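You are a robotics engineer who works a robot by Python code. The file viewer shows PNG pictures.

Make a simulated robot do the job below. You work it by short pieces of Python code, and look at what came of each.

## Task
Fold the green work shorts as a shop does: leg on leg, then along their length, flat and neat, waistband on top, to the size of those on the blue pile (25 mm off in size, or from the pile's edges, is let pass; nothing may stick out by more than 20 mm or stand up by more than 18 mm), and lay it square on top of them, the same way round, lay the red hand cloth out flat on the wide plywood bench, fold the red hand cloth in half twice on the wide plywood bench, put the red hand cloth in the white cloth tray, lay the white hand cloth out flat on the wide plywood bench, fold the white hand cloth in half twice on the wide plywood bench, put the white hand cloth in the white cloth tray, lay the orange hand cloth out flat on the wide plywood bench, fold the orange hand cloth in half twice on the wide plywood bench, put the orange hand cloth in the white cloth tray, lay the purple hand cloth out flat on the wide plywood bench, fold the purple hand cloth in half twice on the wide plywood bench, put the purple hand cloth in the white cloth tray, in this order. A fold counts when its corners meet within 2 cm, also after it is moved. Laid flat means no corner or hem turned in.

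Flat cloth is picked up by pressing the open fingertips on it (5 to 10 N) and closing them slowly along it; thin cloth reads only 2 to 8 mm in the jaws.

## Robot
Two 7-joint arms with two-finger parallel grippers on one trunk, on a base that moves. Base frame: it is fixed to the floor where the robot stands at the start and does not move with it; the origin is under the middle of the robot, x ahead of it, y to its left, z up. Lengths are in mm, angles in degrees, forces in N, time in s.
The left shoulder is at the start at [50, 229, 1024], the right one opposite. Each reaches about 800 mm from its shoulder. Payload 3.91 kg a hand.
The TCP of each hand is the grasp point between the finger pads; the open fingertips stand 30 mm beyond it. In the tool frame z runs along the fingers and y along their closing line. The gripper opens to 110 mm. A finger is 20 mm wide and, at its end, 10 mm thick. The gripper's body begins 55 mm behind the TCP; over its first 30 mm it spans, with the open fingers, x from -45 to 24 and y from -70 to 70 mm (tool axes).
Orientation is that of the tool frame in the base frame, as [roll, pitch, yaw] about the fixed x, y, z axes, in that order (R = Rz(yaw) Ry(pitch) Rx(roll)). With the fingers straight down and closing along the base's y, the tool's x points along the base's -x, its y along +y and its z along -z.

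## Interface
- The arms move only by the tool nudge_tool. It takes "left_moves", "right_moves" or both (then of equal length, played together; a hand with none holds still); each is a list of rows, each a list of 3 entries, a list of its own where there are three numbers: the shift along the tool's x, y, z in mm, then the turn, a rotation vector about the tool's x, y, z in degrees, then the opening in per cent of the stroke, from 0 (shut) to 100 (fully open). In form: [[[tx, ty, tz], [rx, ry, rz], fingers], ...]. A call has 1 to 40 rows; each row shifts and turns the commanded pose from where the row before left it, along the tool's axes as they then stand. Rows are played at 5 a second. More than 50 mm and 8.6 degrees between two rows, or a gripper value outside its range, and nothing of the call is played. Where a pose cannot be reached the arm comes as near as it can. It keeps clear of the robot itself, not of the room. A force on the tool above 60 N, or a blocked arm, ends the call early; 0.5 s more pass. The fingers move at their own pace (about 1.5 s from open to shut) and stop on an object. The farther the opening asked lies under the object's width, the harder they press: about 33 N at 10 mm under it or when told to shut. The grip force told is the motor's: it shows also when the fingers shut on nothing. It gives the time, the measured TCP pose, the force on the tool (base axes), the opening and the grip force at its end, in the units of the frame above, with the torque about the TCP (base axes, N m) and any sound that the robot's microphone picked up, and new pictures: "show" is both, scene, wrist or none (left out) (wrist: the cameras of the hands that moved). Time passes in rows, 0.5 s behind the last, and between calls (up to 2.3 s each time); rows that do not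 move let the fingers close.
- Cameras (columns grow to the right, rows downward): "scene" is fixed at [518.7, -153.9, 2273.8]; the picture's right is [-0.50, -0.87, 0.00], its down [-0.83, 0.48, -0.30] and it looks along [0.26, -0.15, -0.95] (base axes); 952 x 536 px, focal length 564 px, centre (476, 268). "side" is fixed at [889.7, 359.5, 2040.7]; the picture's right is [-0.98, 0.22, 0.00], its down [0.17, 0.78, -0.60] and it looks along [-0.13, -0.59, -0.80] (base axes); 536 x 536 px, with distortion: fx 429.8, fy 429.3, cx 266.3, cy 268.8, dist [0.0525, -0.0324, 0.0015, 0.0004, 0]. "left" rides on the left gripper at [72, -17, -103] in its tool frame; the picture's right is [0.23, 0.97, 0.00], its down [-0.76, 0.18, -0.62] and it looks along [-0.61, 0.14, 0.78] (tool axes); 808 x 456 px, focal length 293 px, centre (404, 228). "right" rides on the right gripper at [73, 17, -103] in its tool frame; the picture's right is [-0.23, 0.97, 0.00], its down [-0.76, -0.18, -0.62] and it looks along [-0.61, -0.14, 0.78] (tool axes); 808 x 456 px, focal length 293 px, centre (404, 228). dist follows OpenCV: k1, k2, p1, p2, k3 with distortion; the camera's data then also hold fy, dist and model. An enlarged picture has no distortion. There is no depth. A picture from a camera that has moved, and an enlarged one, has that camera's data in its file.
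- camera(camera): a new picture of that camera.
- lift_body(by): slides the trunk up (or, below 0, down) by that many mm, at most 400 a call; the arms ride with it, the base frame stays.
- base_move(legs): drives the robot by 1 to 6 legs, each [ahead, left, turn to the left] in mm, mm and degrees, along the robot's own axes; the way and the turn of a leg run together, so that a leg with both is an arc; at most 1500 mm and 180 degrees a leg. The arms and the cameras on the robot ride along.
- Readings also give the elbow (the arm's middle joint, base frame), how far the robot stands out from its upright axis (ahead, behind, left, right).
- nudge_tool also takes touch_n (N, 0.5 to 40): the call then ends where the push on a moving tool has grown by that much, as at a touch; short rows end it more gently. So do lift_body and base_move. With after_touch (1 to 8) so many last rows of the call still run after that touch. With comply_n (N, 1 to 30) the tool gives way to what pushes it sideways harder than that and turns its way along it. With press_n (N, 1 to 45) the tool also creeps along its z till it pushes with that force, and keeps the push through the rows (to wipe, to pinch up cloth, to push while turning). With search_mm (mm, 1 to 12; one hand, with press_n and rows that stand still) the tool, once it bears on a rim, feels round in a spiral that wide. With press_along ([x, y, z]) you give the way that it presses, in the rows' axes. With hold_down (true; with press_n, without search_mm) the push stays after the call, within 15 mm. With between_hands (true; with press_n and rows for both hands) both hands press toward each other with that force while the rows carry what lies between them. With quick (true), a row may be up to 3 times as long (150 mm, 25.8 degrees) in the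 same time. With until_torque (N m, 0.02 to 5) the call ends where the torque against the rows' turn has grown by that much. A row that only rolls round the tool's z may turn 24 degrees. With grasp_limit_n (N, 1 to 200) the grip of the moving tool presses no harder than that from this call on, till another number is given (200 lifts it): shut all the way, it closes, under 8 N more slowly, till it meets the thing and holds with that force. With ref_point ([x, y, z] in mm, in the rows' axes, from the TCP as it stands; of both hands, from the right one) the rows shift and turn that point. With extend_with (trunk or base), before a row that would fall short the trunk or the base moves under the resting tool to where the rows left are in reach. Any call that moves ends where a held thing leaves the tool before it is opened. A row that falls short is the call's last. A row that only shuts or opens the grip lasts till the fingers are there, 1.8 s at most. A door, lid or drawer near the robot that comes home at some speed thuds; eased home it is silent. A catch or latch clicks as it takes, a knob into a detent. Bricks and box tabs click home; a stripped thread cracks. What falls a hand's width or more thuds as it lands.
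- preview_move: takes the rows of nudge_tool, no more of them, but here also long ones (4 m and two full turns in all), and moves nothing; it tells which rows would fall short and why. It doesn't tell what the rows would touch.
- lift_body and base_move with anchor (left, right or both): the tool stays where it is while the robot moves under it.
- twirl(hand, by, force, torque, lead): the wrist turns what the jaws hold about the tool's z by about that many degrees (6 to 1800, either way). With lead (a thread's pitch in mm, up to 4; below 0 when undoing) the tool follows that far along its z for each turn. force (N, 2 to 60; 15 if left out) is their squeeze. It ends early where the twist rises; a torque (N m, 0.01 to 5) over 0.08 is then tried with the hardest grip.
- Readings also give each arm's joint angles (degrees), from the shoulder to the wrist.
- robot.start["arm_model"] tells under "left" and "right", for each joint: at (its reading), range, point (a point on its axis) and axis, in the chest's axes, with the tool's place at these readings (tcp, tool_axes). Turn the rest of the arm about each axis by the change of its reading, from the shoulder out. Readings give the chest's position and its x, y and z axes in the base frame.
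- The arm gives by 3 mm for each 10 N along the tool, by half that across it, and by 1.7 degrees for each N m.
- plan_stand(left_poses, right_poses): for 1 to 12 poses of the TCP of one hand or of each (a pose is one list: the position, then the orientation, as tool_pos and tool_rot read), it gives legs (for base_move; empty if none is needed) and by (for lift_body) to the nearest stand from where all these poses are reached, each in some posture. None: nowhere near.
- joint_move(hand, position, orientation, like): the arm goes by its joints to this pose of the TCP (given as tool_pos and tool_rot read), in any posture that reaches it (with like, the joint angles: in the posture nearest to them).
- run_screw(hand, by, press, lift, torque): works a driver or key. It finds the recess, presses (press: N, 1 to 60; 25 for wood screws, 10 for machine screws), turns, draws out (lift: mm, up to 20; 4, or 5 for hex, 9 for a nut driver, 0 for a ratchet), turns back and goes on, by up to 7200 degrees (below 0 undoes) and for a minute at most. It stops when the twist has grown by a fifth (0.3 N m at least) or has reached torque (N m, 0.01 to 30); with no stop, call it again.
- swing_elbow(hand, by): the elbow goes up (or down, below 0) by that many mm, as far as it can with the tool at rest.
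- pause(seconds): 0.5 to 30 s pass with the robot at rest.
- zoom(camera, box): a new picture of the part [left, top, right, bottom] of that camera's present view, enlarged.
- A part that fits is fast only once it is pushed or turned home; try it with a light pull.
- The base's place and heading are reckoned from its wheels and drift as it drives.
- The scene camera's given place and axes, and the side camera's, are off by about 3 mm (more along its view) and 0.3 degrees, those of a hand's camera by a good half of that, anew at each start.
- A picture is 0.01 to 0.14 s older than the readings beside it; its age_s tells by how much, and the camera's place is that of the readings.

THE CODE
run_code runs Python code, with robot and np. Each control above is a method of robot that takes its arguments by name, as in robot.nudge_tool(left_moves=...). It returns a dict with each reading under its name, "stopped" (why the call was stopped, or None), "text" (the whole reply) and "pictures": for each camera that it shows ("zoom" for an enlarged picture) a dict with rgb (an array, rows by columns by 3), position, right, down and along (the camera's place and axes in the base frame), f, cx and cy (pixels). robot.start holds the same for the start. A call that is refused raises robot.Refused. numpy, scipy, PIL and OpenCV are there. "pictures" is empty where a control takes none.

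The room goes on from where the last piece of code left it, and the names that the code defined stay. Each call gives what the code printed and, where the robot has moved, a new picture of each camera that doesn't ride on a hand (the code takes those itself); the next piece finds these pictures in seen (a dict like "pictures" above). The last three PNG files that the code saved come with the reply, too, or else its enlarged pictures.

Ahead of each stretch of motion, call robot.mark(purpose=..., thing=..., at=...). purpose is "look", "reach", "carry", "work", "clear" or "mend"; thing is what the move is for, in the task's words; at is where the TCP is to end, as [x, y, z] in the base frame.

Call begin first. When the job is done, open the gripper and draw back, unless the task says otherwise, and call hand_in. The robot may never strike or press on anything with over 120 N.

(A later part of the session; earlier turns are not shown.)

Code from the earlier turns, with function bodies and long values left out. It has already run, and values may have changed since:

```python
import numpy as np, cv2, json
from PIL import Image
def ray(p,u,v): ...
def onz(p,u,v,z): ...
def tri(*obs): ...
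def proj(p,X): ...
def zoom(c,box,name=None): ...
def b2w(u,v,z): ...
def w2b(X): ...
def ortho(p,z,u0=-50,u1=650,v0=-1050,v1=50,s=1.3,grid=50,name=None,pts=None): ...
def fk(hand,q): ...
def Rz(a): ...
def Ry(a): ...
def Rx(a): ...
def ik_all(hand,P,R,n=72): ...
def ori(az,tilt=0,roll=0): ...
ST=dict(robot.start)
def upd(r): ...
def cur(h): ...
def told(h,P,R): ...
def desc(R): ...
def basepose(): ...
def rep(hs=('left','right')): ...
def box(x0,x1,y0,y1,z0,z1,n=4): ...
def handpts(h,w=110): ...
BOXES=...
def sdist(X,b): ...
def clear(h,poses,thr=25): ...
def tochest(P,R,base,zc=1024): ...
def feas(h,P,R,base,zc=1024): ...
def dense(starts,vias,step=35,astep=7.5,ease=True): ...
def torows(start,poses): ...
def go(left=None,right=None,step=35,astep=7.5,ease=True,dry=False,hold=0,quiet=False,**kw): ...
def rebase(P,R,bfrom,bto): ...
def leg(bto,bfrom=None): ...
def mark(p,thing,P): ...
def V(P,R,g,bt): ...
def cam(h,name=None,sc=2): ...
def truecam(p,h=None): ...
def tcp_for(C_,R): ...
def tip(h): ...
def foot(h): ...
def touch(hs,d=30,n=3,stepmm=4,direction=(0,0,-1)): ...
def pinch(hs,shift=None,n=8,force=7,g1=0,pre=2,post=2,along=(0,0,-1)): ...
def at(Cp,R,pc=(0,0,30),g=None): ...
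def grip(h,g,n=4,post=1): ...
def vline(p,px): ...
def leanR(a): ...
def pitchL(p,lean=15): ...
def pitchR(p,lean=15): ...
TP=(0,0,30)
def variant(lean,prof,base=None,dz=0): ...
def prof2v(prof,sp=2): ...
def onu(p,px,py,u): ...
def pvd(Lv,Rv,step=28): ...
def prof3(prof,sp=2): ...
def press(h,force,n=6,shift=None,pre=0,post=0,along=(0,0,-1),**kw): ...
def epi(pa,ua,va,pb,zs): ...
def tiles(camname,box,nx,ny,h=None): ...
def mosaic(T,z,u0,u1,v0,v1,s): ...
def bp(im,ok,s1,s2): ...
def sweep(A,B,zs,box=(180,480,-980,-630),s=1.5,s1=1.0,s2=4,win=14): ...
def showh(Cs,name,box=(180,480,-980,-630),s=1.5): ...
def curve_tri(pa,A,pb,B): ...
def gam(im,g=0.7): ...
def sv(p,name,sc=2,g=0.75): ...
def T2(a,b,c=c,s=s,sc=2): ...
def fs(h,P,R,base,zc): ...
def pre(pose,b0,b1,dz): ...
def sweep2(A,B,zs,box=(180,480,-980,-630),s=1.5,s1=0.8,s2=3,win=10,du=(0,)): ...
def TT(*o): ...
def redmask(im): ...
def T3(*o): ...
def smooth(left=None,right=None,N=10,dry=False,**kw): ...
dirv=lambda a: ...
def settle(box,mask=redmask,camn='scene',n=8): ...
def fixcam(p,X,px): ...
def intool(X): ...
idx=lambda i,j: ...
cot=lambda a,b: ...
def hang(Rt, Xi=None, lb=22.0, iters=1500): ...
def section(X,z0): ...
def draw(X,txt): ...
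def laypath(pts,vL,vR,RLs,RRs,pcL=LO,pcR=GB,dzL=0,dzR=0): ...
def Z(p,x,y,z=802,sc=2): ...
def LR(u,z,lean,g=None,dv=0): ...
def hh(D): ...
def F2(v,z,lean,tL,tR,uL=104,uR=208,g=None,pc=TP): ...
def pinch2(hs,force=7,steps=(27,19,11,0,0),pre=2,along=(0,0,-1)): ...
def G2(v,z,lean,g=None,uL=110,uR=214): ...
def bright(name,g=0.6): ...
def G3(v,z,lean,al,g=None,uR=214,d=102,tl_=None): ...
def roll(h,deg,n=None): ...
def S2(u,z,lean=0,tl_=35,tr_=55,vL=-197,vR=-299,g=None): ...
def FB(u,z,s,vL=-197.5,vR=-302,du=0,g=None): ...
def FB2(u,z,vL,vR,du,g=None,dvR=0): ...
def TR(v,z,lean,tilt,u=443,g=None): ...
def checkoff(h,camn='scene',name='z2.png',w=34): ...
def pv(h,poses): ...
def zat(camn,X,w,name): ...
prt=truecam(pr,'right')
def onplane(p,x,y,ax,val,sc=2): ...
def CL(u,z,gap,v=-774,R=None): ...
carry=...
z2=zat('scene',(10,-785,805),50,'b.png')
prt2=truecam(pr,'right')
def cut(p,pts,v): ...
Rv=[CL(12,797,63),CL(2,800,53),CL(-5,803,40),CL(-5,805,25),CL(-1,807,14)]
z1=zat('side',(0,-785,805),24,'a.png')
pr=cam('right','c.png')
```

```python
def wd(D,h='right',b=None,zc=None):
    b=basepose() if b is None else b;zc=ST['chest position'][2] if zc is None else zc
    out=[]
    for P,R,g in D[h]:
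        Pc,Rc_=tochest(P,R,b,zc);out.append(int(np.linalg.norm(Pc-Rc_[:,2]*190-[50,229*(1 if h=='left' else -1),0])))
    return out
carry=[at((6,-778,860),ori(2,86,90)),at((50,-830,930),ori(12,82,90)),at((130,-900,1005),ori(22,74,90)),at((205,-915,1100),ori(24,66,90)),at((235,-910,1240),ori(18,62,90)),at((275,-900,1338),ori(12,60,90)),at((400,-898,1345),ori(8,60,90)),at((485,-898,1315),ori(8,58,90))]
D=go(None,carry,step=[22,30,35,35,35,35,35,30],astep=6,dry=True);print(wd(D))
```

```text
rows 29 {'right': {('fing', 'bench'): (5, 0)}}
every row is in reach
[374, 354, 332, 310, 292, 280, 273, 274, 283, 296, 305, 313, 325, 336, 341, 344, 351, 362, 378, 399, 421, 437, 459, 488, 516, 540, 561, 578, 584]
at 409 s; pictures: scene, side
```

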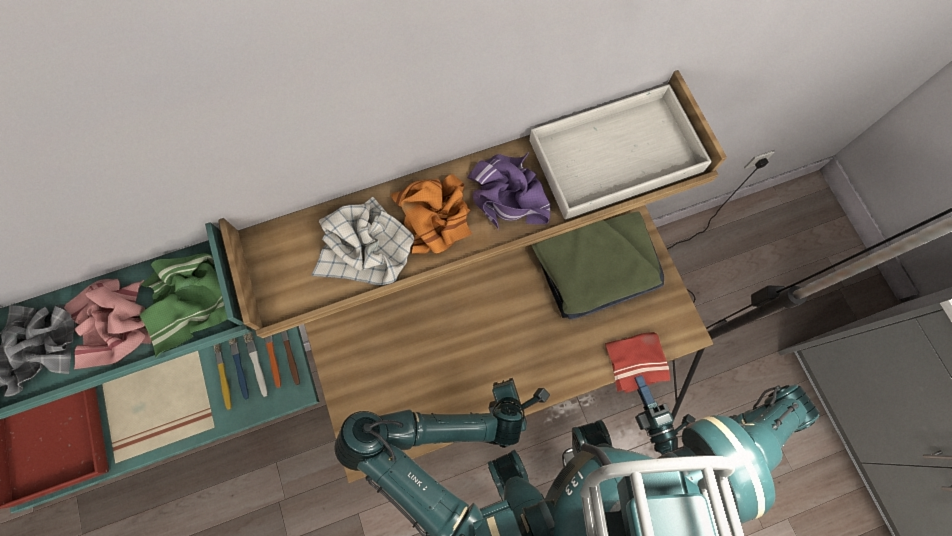

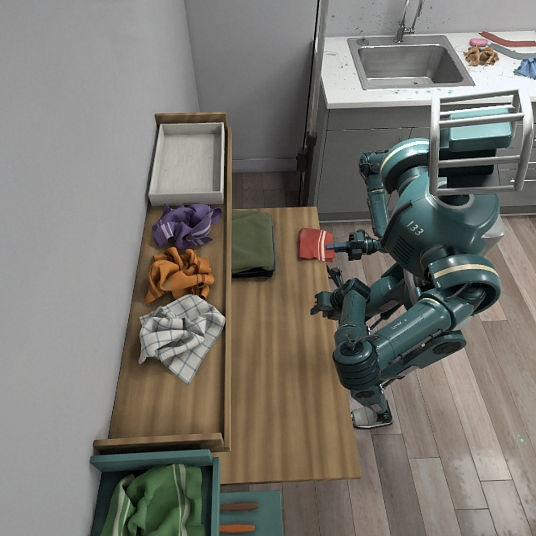

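```python
carry=[at((6,-778,860),ori(2,86,90)),at((50,-830,930),ori(12,82,90)),at((130,-900,1005),ori(22,74,90)),at((205,-915,1100),ori(24,66,90)),at((235,-910,1240),ori(18,62,90)),at((275,-898,1338),ori(12,60,90)),at((385,-890,1345),ori(8,60,90)),at((470,-888,1315),ori(7,58,90))]
mark('carry','red hand cloth',at((410,-888,1190),ori(7,40,90))[0])
r=go(None,carry,step=[22,30,35,35,35,35,33,26],astep=6)
z1=zat('side',(470,-888,1250),42,'a.png');z2=zat('scene',(470,-888,1250),100,'b.png');pr=cam('right','c.png');print(tip('right'))
```

```text
{"right joints allow a turn about the tool's z of": [80.0, -260.0]}
t 415.6 stopped None base [-257.7 -516.5    0.4] chest z 1200.2
  right [ 442.3 -892.7 1332. ] [ 7.2 58.3 90.2] w 4.1 gf 32.8 F [ 0.2  0.1 -0.2] q [-42. 147.  35.  53. -41.  38.  84.] elb [ -15. -907. 1385.]
[ 467.7 -889.5 1316.2]
at 416 s; pictures: scene, side, a.png, b.png, c.png
```

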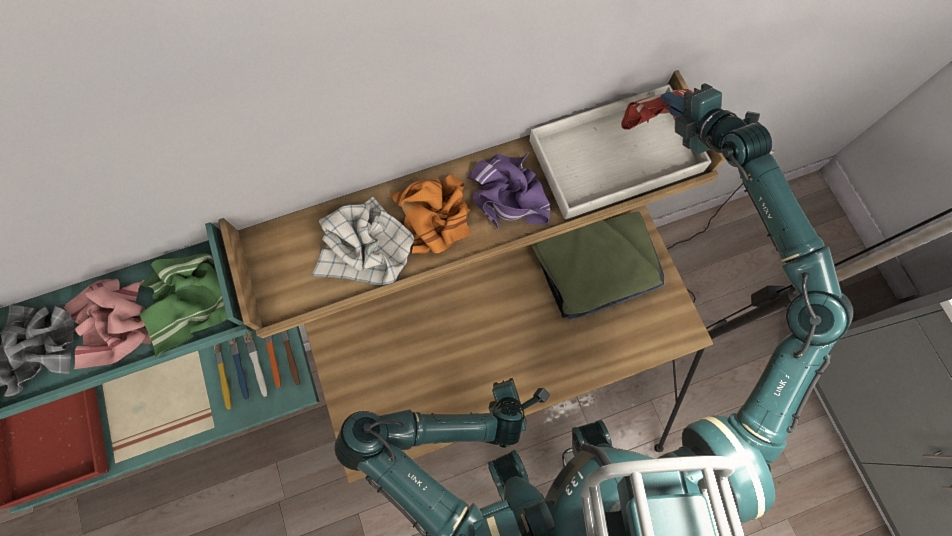

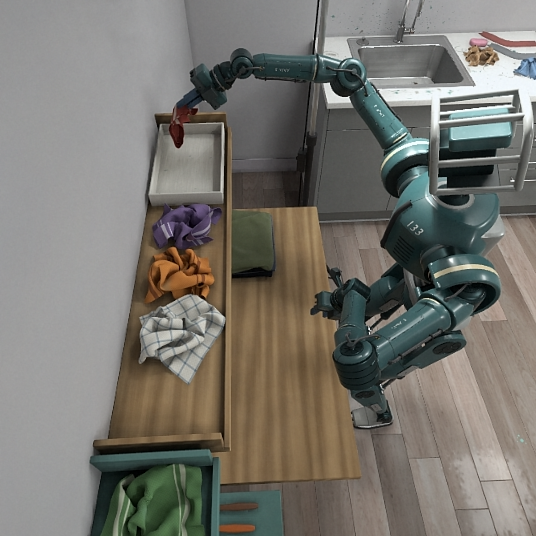

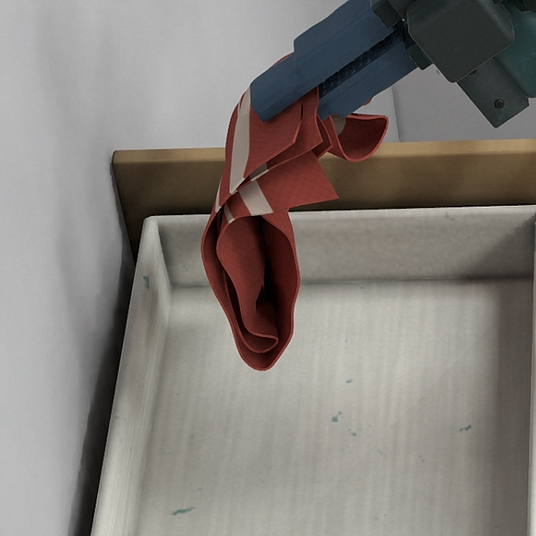

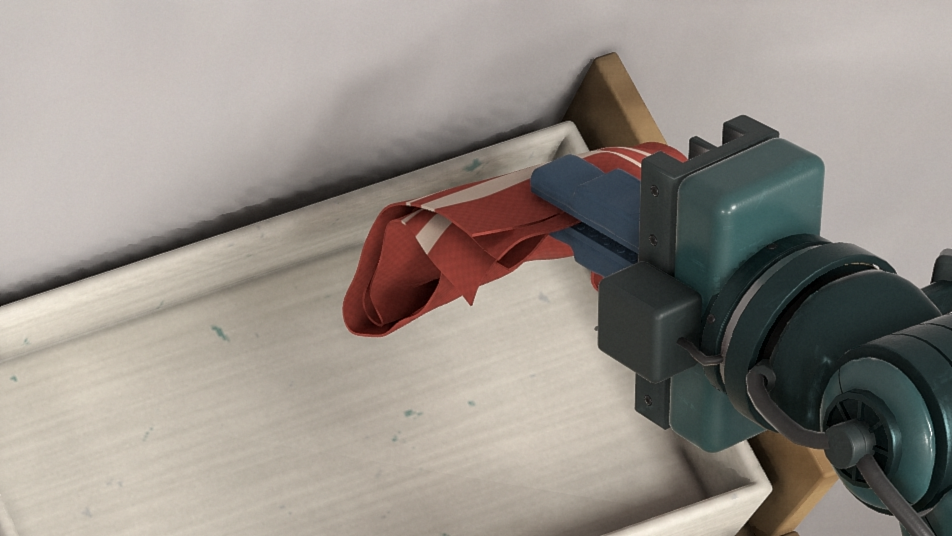

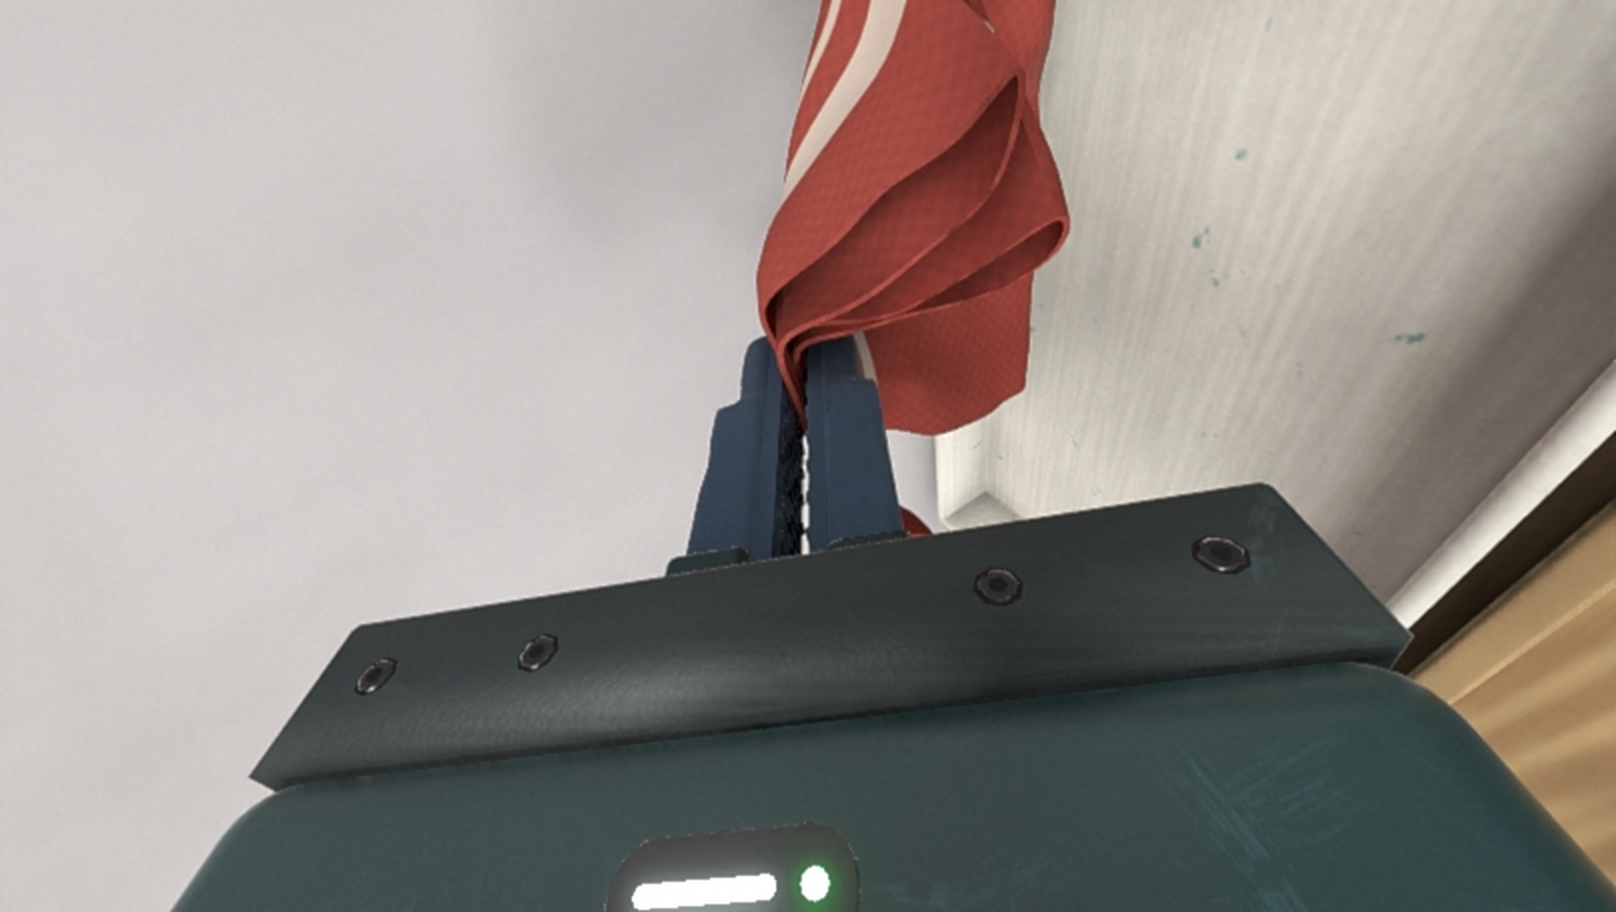

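```python
print('bottom left',T3((z1,262,370,1),(z2,352,333,1)))
print('corner bot',T3((z1,338,197,1),(z2,471,305,1)))
print('right hem',T3((z1,388,120,1),(z2,688,160,1)))
print('finger',T3((z1,250,90,1),(z2,533,172,1)),(cur('right')[0]+cur('right')[1]@[-10,-12,30]).round(1))
print('tray rim BR',T3((z1,146,217,1),(z2,572,122,1)),'floor BR',Z(z1,172,285,1178,1),'floor FR',Z(z1,530,278,1178,1),Z(z2,700,500,1178,1))
prt=truecam(pr,'right');print('hand: bottom-left',T3((prt,935,434,2),(z1,262,370,1)),'rim BL',Z(prt,942,525,1210),'floor BL',Z(prt,988,492,1173))
def TL(u,z,t,v=-890,az=7,g=None): return at((u,v,z),ori(az,t,90),TP,g)
lay=[TL(500,1290,60),TL(500,1272,60),TL(470,1250,56),TL(440,1220,50),TL(412,1190,44)]
D=go(None,lay,step=15,astep=5,dry=True);print(wd(D))
```

```text
bottom left (array([ 469.9, -833.8, 1231.2]), [1.8, 1.8])
corner bot (array([ 424.1, -842.6, 1316.6]), [0.7, 0.7])
right hem (array([ 430.8, -945.3, 1308.1]), [26.2, 26.2])
finger (array([ 458.5, -876. , 1347.9]), [2.9, 2.9]) [ 472.7 -878.8 1326.5]
tray rim BR (array([ 542.5, -982.3, 1214.8]), [1.1, 1.1]) floor BR [ 537.  -978.2 1178. ] floor FR [ 353.4 -975.4 1178. ] [ 360.1 -971.3 1178. ]
hand: bottom-left (array([ 475. , -812.7, 1255.9]), [10.4, 10.4]) rim BL [ 537.8 -661.  1210. ] floor BL [ 534.2 -669.3 1173. ]
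rows 13 {'right': {('body', 'trayF'): (11, 8), ('fing', 'trayfloor'): (7, 12)}}
every row is in reach
[569, 578, 580, 576, 572, 563, 551, 543, 536, 529, 523, 517, 515]
at 416 s; pictures: scene, side
```

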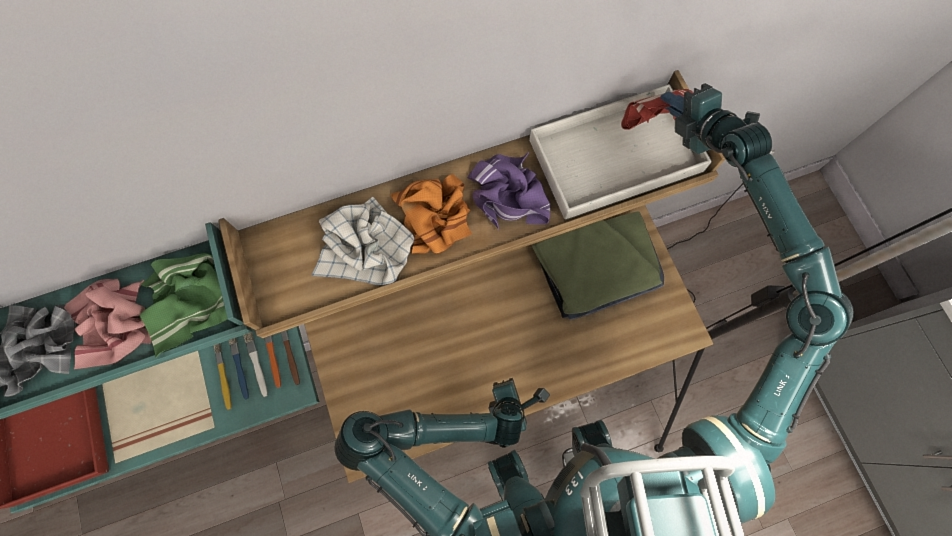

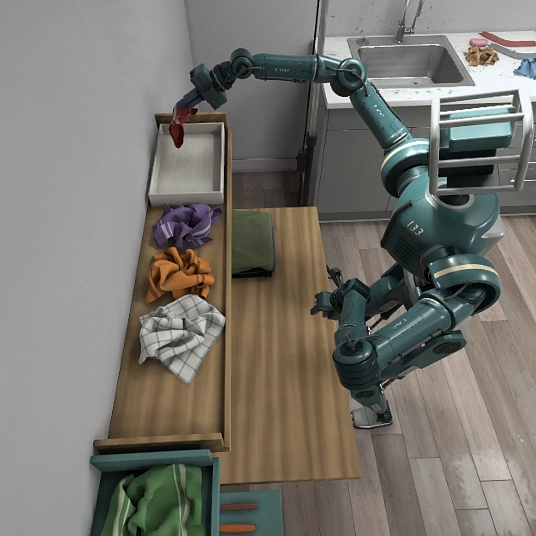

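```python
def overlay(p,name,h=None,boxes=(),sc=1,g=0.8,segs=()):
    im=(255*(p['rgb']/255.)**g).astype(np.uint8).copy()
    if sc!=1: im=cv2.resize(im,None,fx=sc,fy=sc,interpolation=cv2.INTER_CUBIC)
    def line(a,b,c):
        X=b2w(*np.linspace(a,b,25).T);ok=(X-np.array(p['position']))@np.array(p['along'])>5;q=proj(p,X)*sc
        for i in range(24):
            if ok[i] and ok[i+1] and np.abs(q[i:i+2]).max()<1e4: cv2.line(im,tuple(q[i].round().astype(int).tolist()),tuple(q[i+1].round().astype(int).tolist()),c,1,cv2.LINE_AA)
    if h:
        P_,R_=cur(h);hw=ST[h+'_gripper_width']/2
        for s_ in(1,-1):
            for x_ in(10,-10):
                line(P_+R_@[x_,s_*(hw+10),30],P_+R_@[x_,s_*(hw+10),-5],(255,255,0));line(P_+R_@[x_,s_*hw,30],P_+R_@[x_,s_*(hw+10),30],(255,255,0))
            line(P_+R_@[10,s_*(hw+10),30],P_+R_@[-10,s_*(hw+10),30],(255,255,0))
    for (u0,v0,u1,v1,z) in boxes:
        c=[(u0,v0,z),(u1,v0,z),(u1,v1,z),(u0,v1,z)]
        for i in range(4): line(c[i],c[(i+1)%4],(0,160,255))
    for a,b_ in segs: line(a,b_,(0,255,0))
    Image.fromarray(im).save(name)
overlay(z1,'a.png','right',[(341,-982,544,-658,1214),(351,-973,534,-668,1176)],2);overlay(z2,'b.png','right',[(341,-982,544,-658,1214),(351,-973,534,-668,1176)],1.5)
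overlay(prt,'c.png','right',[(341,-982,544,-658,1210),(348,-976,537,-665,1210),(351,-973,534,-668,1172)],2)
```

```text
at 416 s; pictures: a.png, b.png, c.png
```

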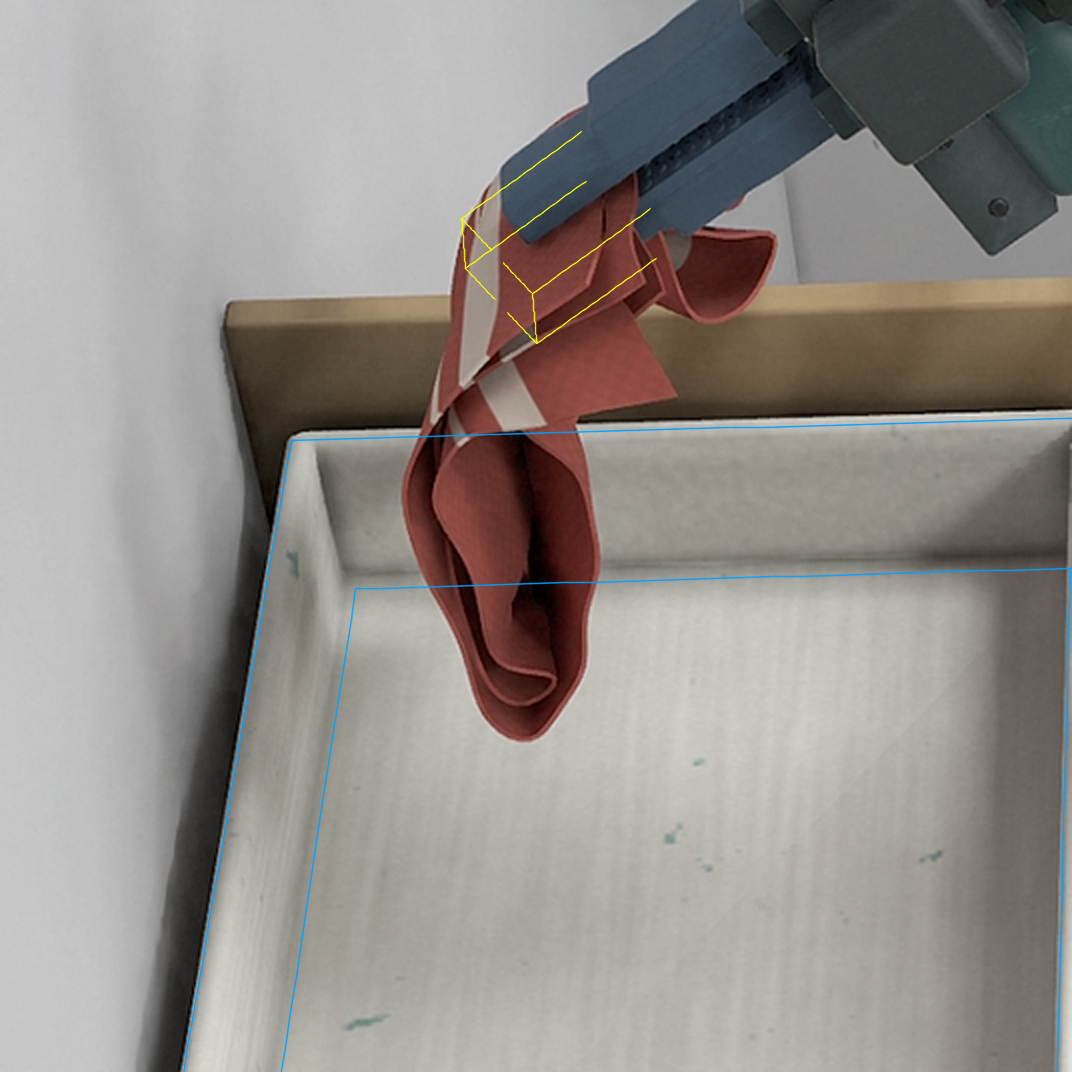

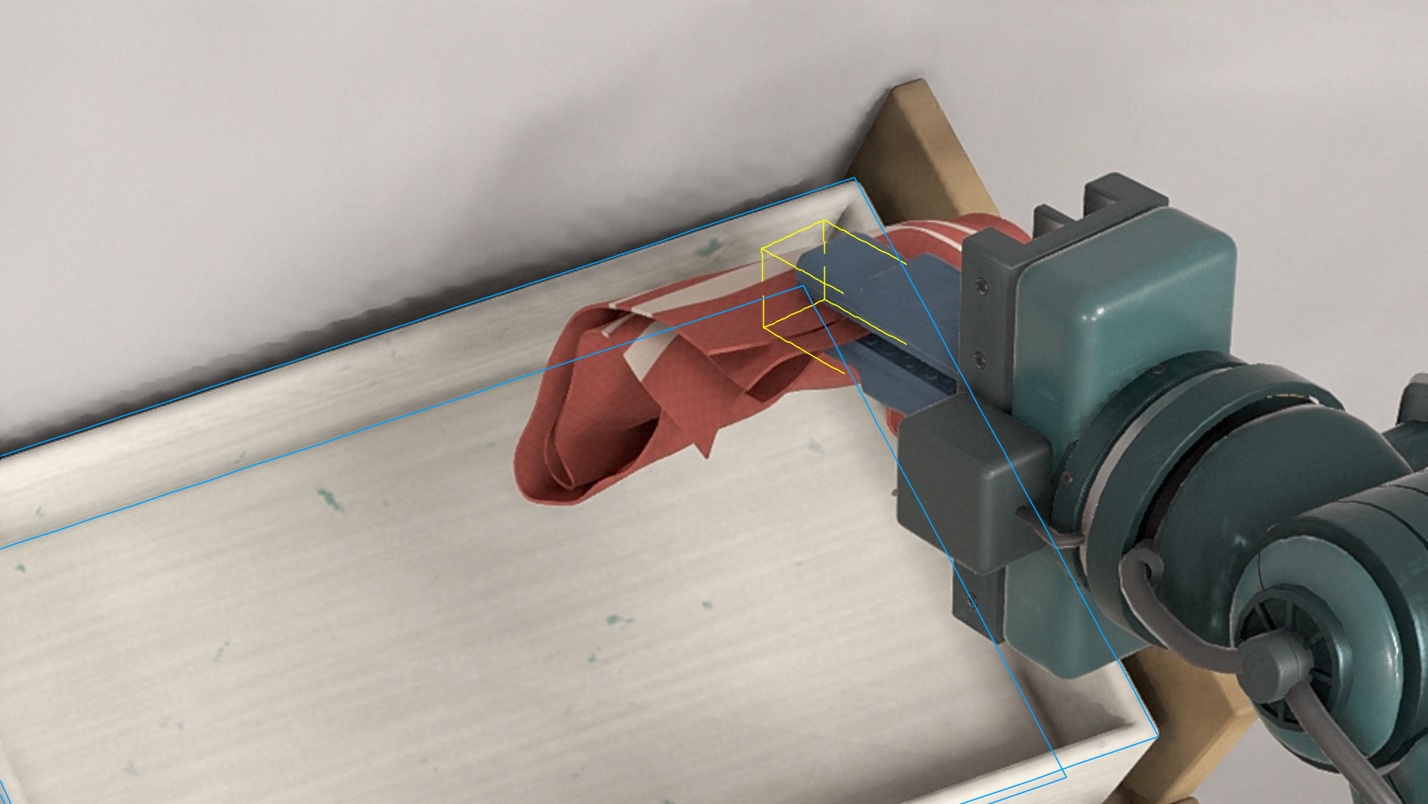

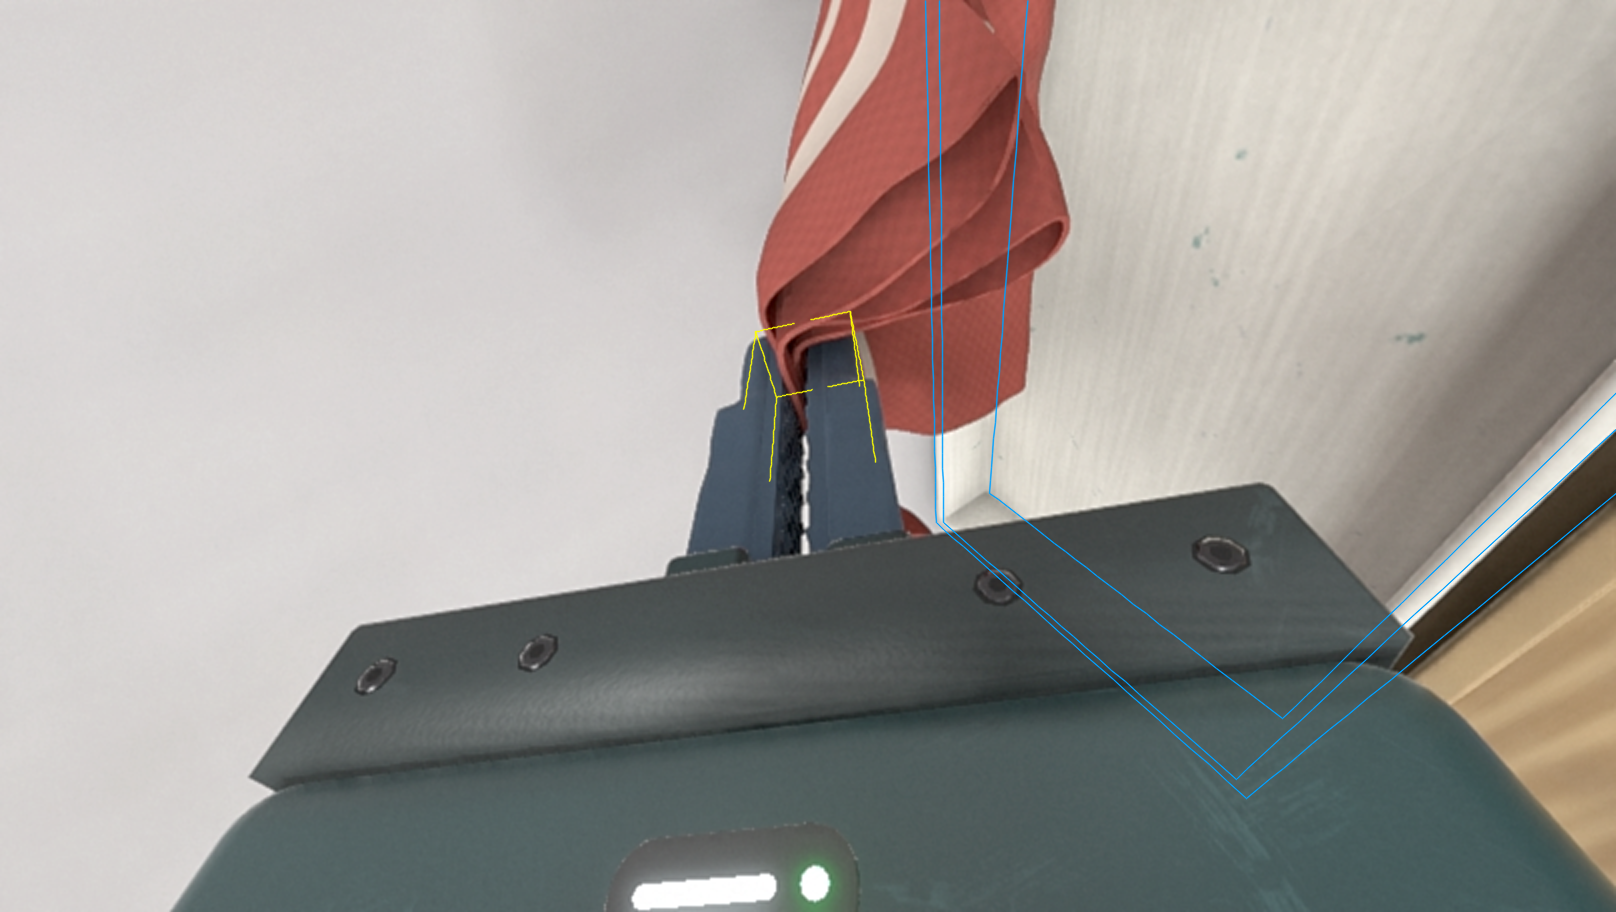

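```python
BX0=dict(BOXES)
for k in('trayF','trayB','trayfloor'):
    a,b_=BX0[k];BOXES[k]=([a[0]+7,a[1],a[2]],[b_[0]+7,b_[1],b_[2]-4])
lay=[TL(503,1290,60,-885),TL(508,1267,60,-885),TL(490,1260,59,-885),TL(465,1247,56,-885),TL(441,1222,51,-885),TL(420,1187,45,-885)]
D=go(None,lay,step=[18,14,13,15,17,17],astep=5,dry=True);print(wd(D))
```

```text
rows 13 {'right': {('body', 'trayF'): (17, 9), ('fing', 'trayfloor'): (8, 12), ('fing', 'shelf'): (25, 12), ('body', 'sideR'): (23, 12)}}
every row is in reach
[569, 577, 580, 579, 577, 566, 555, 544, 536, 528, 523, 518, 517]
at 416 s; pictures: scene, side
```

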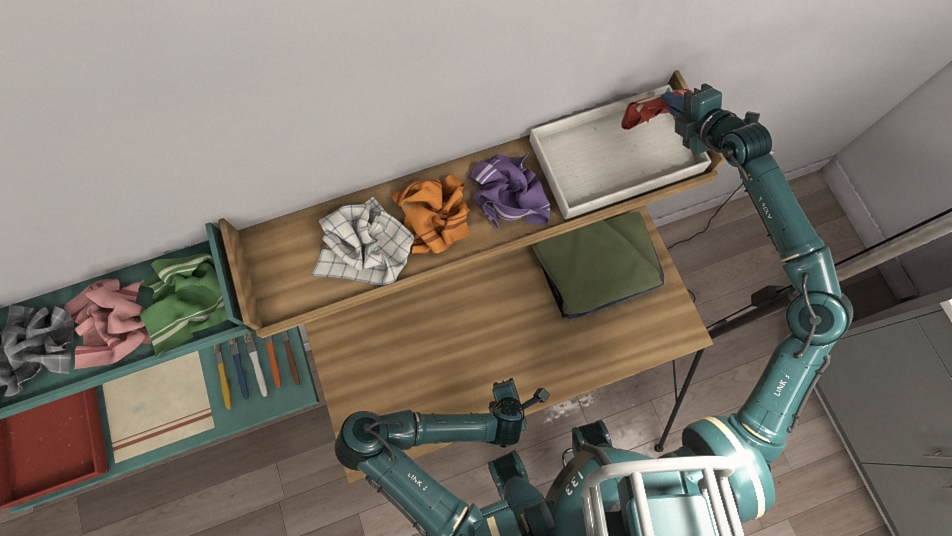

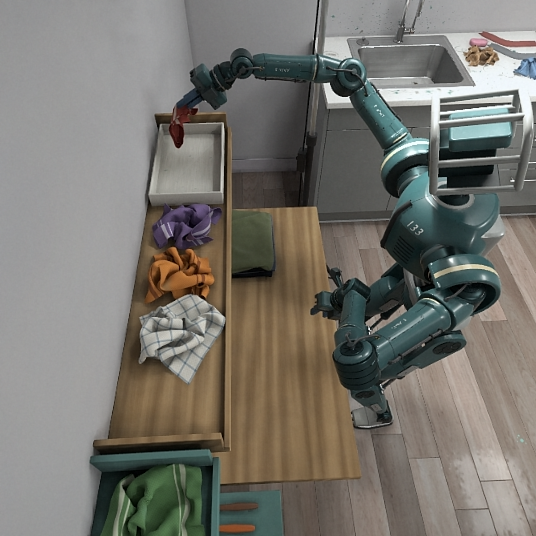

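```python
mark('carry','red hand cloth',lay[-1][0])
r=go(None,lay,step=[16,10,9,12,14,13],astep=5)
z1=zat('side',(460,-888,1190),42,'a.png');z2=zat('scene',(460,-888,1190),100,'b.png');pr=cam('right','c.png');print(tip('right'))
```

```text
{"right joints allow a turn about the tool's z of": [80.0, -270.0]}
t 419.6 stopped None base [-257.7 -516.5    0.4] chest z 1200.2
  right [ 398.5 -887.  1209.3] [ 6.5 44.8 89.9] w 4.1 gf 32.8 F [ 0.2 -0.2  0.5] q [-43. 138.  35.  73. -60.  40. 100.] elb [ -30. -944. 1363.]
[ 419.5 -884.6 1188. ]
at 420 s; pictures: scene, side, a.png, b.png, c.png
```

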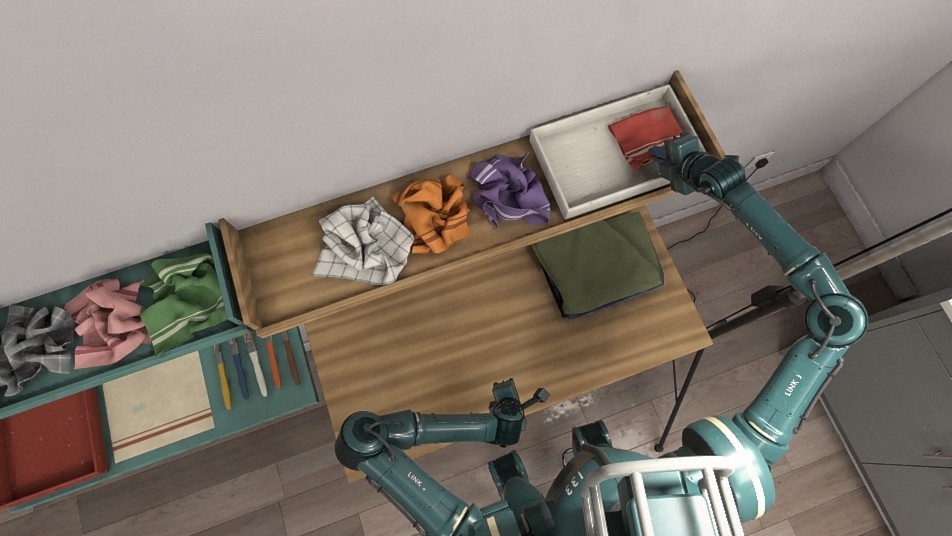

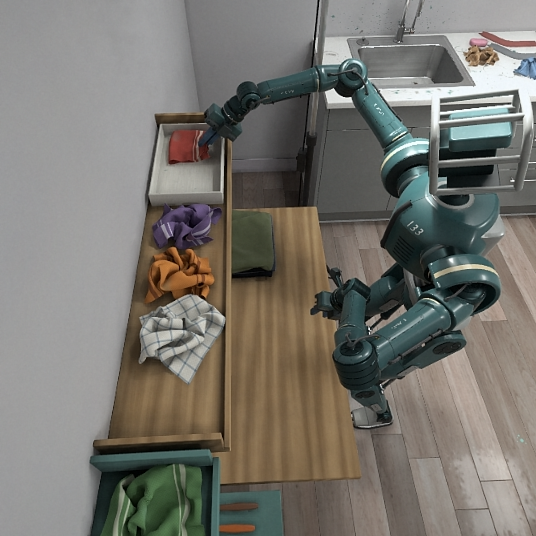

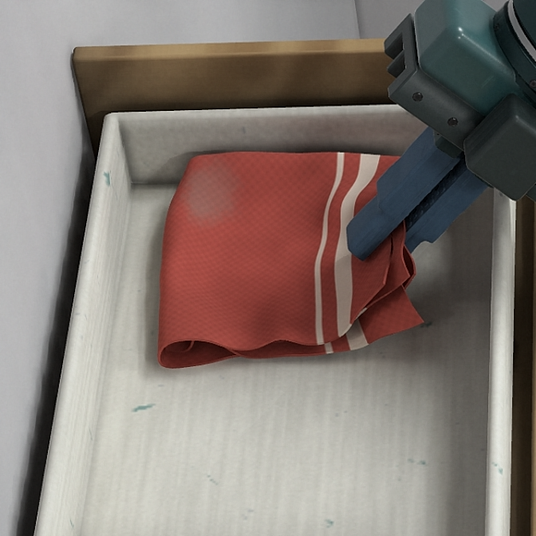

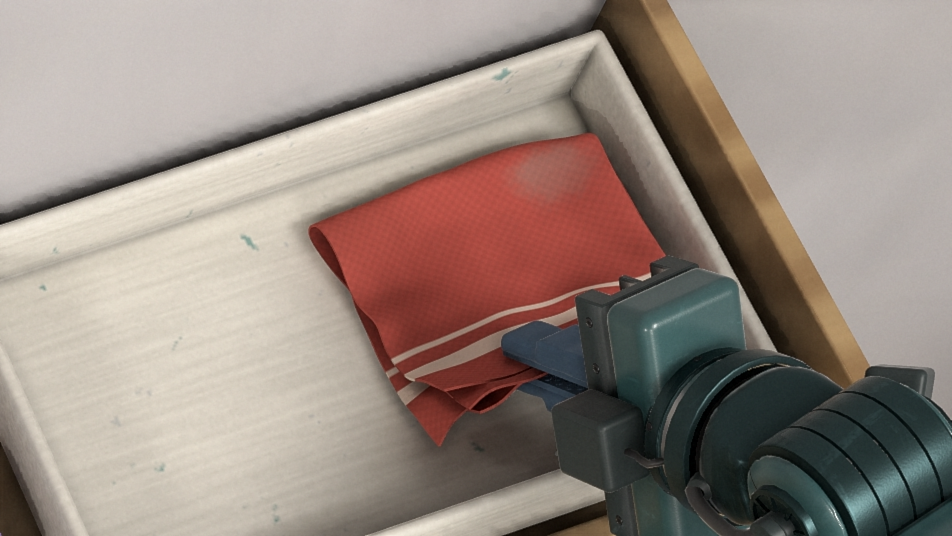

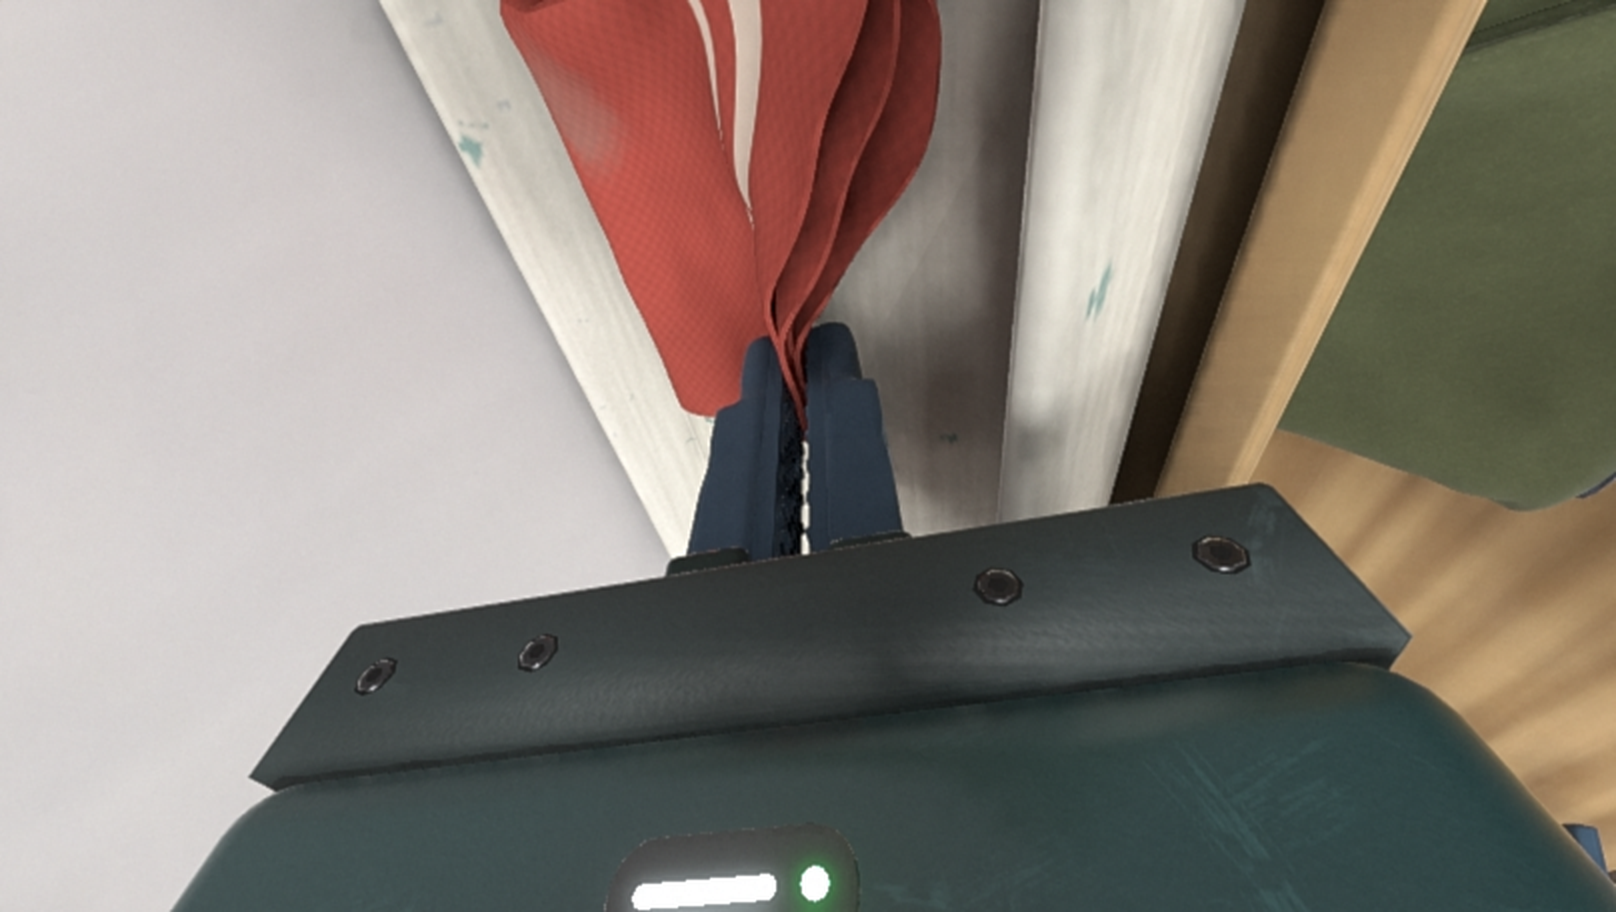

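```python
rel=[TL(419,1191,45,-885,g=13),TL(392,1221,45,-885,g=15),TL(335,1280,47,-882,g=18)]
D=go(None,rel,step=[1.1,11,25],astep=5,dry=True)
mark('clear','red hand cloth',rel[-1][0])
r=go(None,rel,step=[1.1,11,25],astep=5)
z1=zat('side',(450,-870,1185),32,'a.png');z2=zat('scene',(450,-870,1185),75,'b.png');pr=cam('right','c.png');print(tip('right'))
```

```text
rows 12 {'right': {('fing', 'trayfloor'): (7, 2), ('body', 'sideR'): (25, 0), ('body', 'trayF'): (21, 0), ('fing', 'shelf'): (24, 2), ('fing', 'trayF'): (14, 5)}}
every row is in reach
{"right joints allow a turn about the tool's z of": [80.0, -280.0]}
t 422.5 stopped None base [-257.7 -516.5    0.4] chest z 1200.6
  right [ 312.3 -884.7 1299.5] [ 6.8 47.5 89.9] w 20.4 gf 0.1 F [ 0.  -0.2  0.1] q [-21. 131.  32.  88. -64.  48. 106.] elb [-113. -973. 1391.]
[ 334.3 -882.1 1279.2]
at 422 s; pictures: scene, side, a.png, b.png, c.png
```

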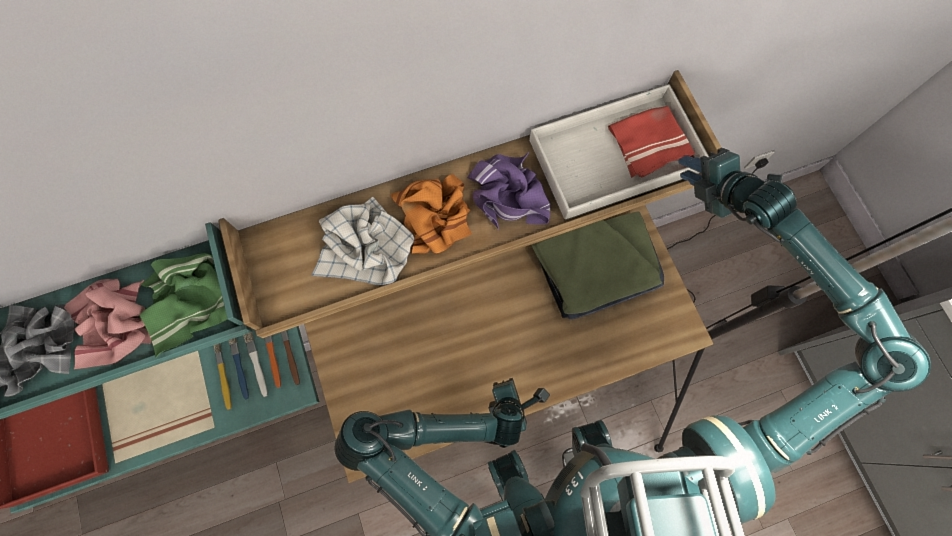

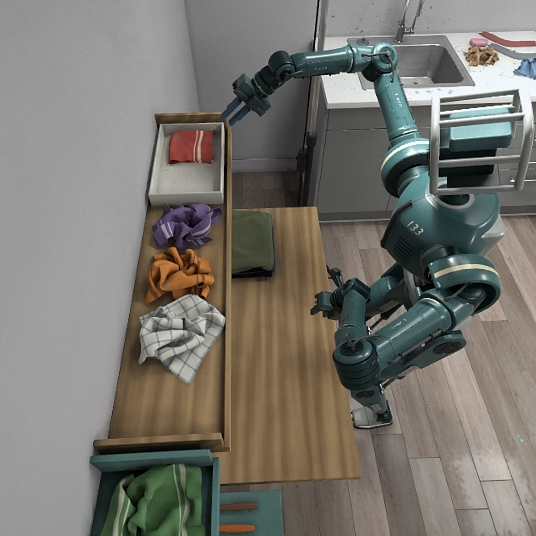

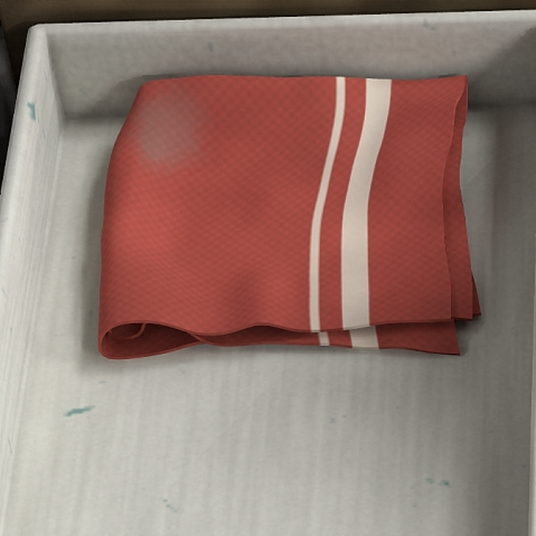

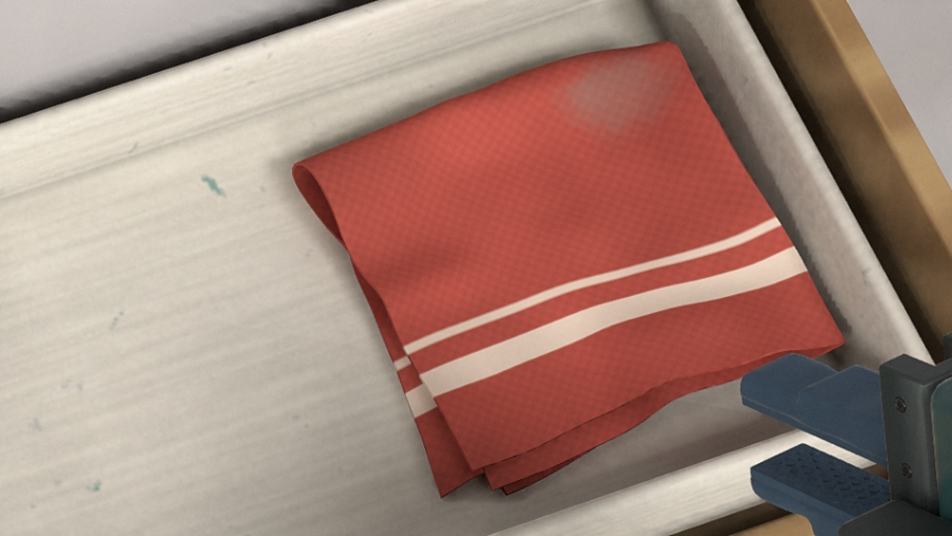

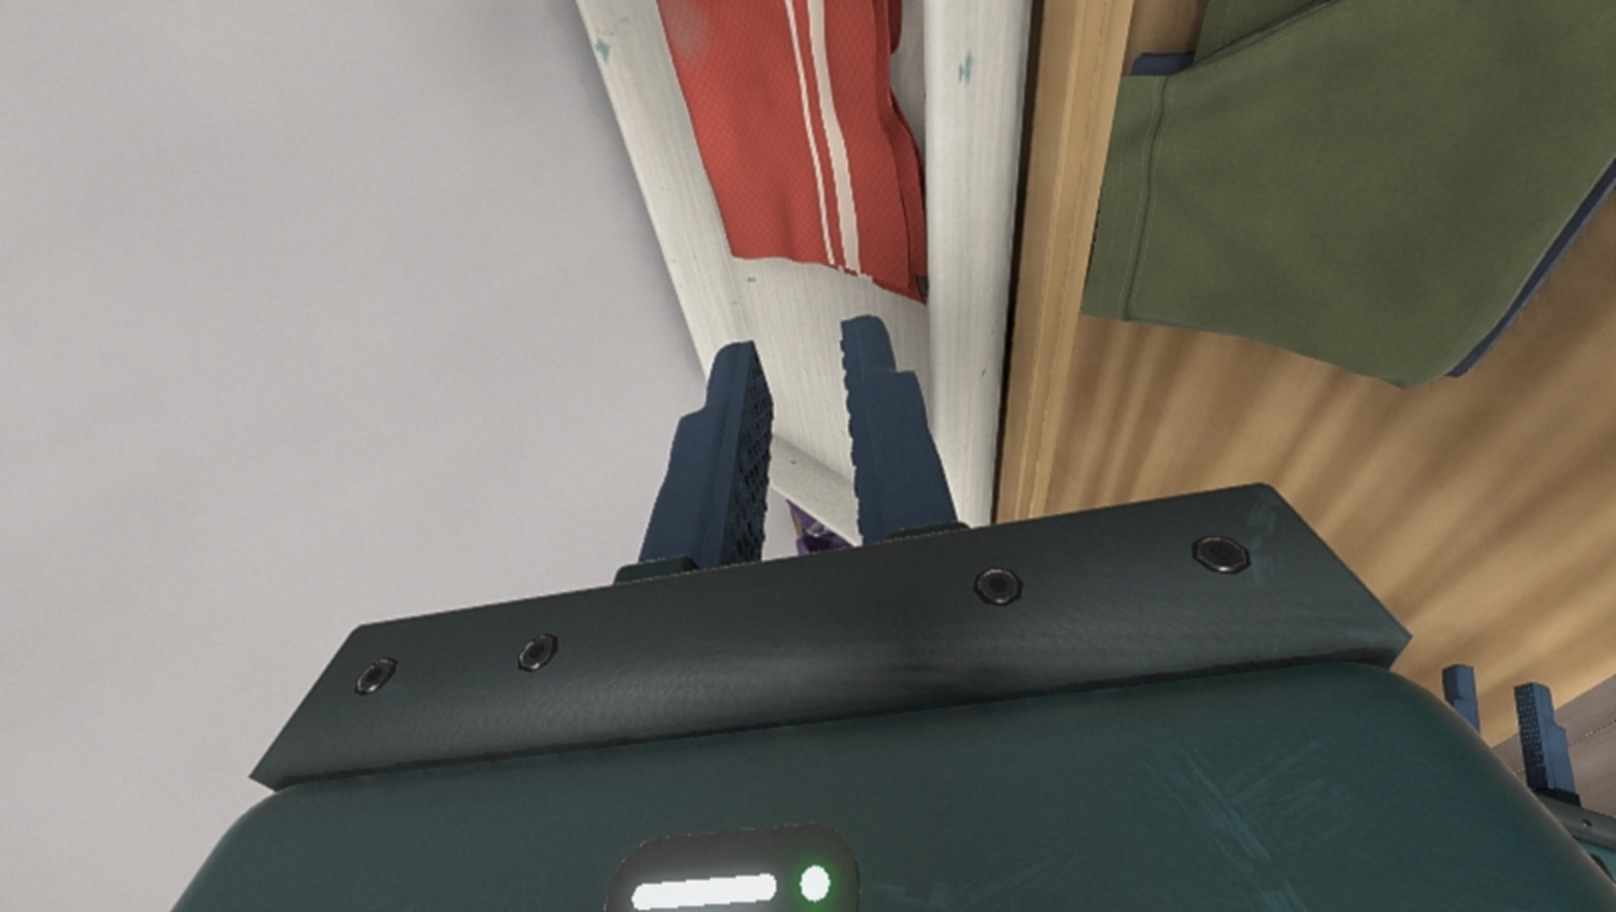

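```python
z1=zat('side',(378,-838,1182),9,'a.png');z2=zat('scene',(378,-838,1182),20,'b.png')
```

```text
at 422 s; pictures: a.png, b.png
```

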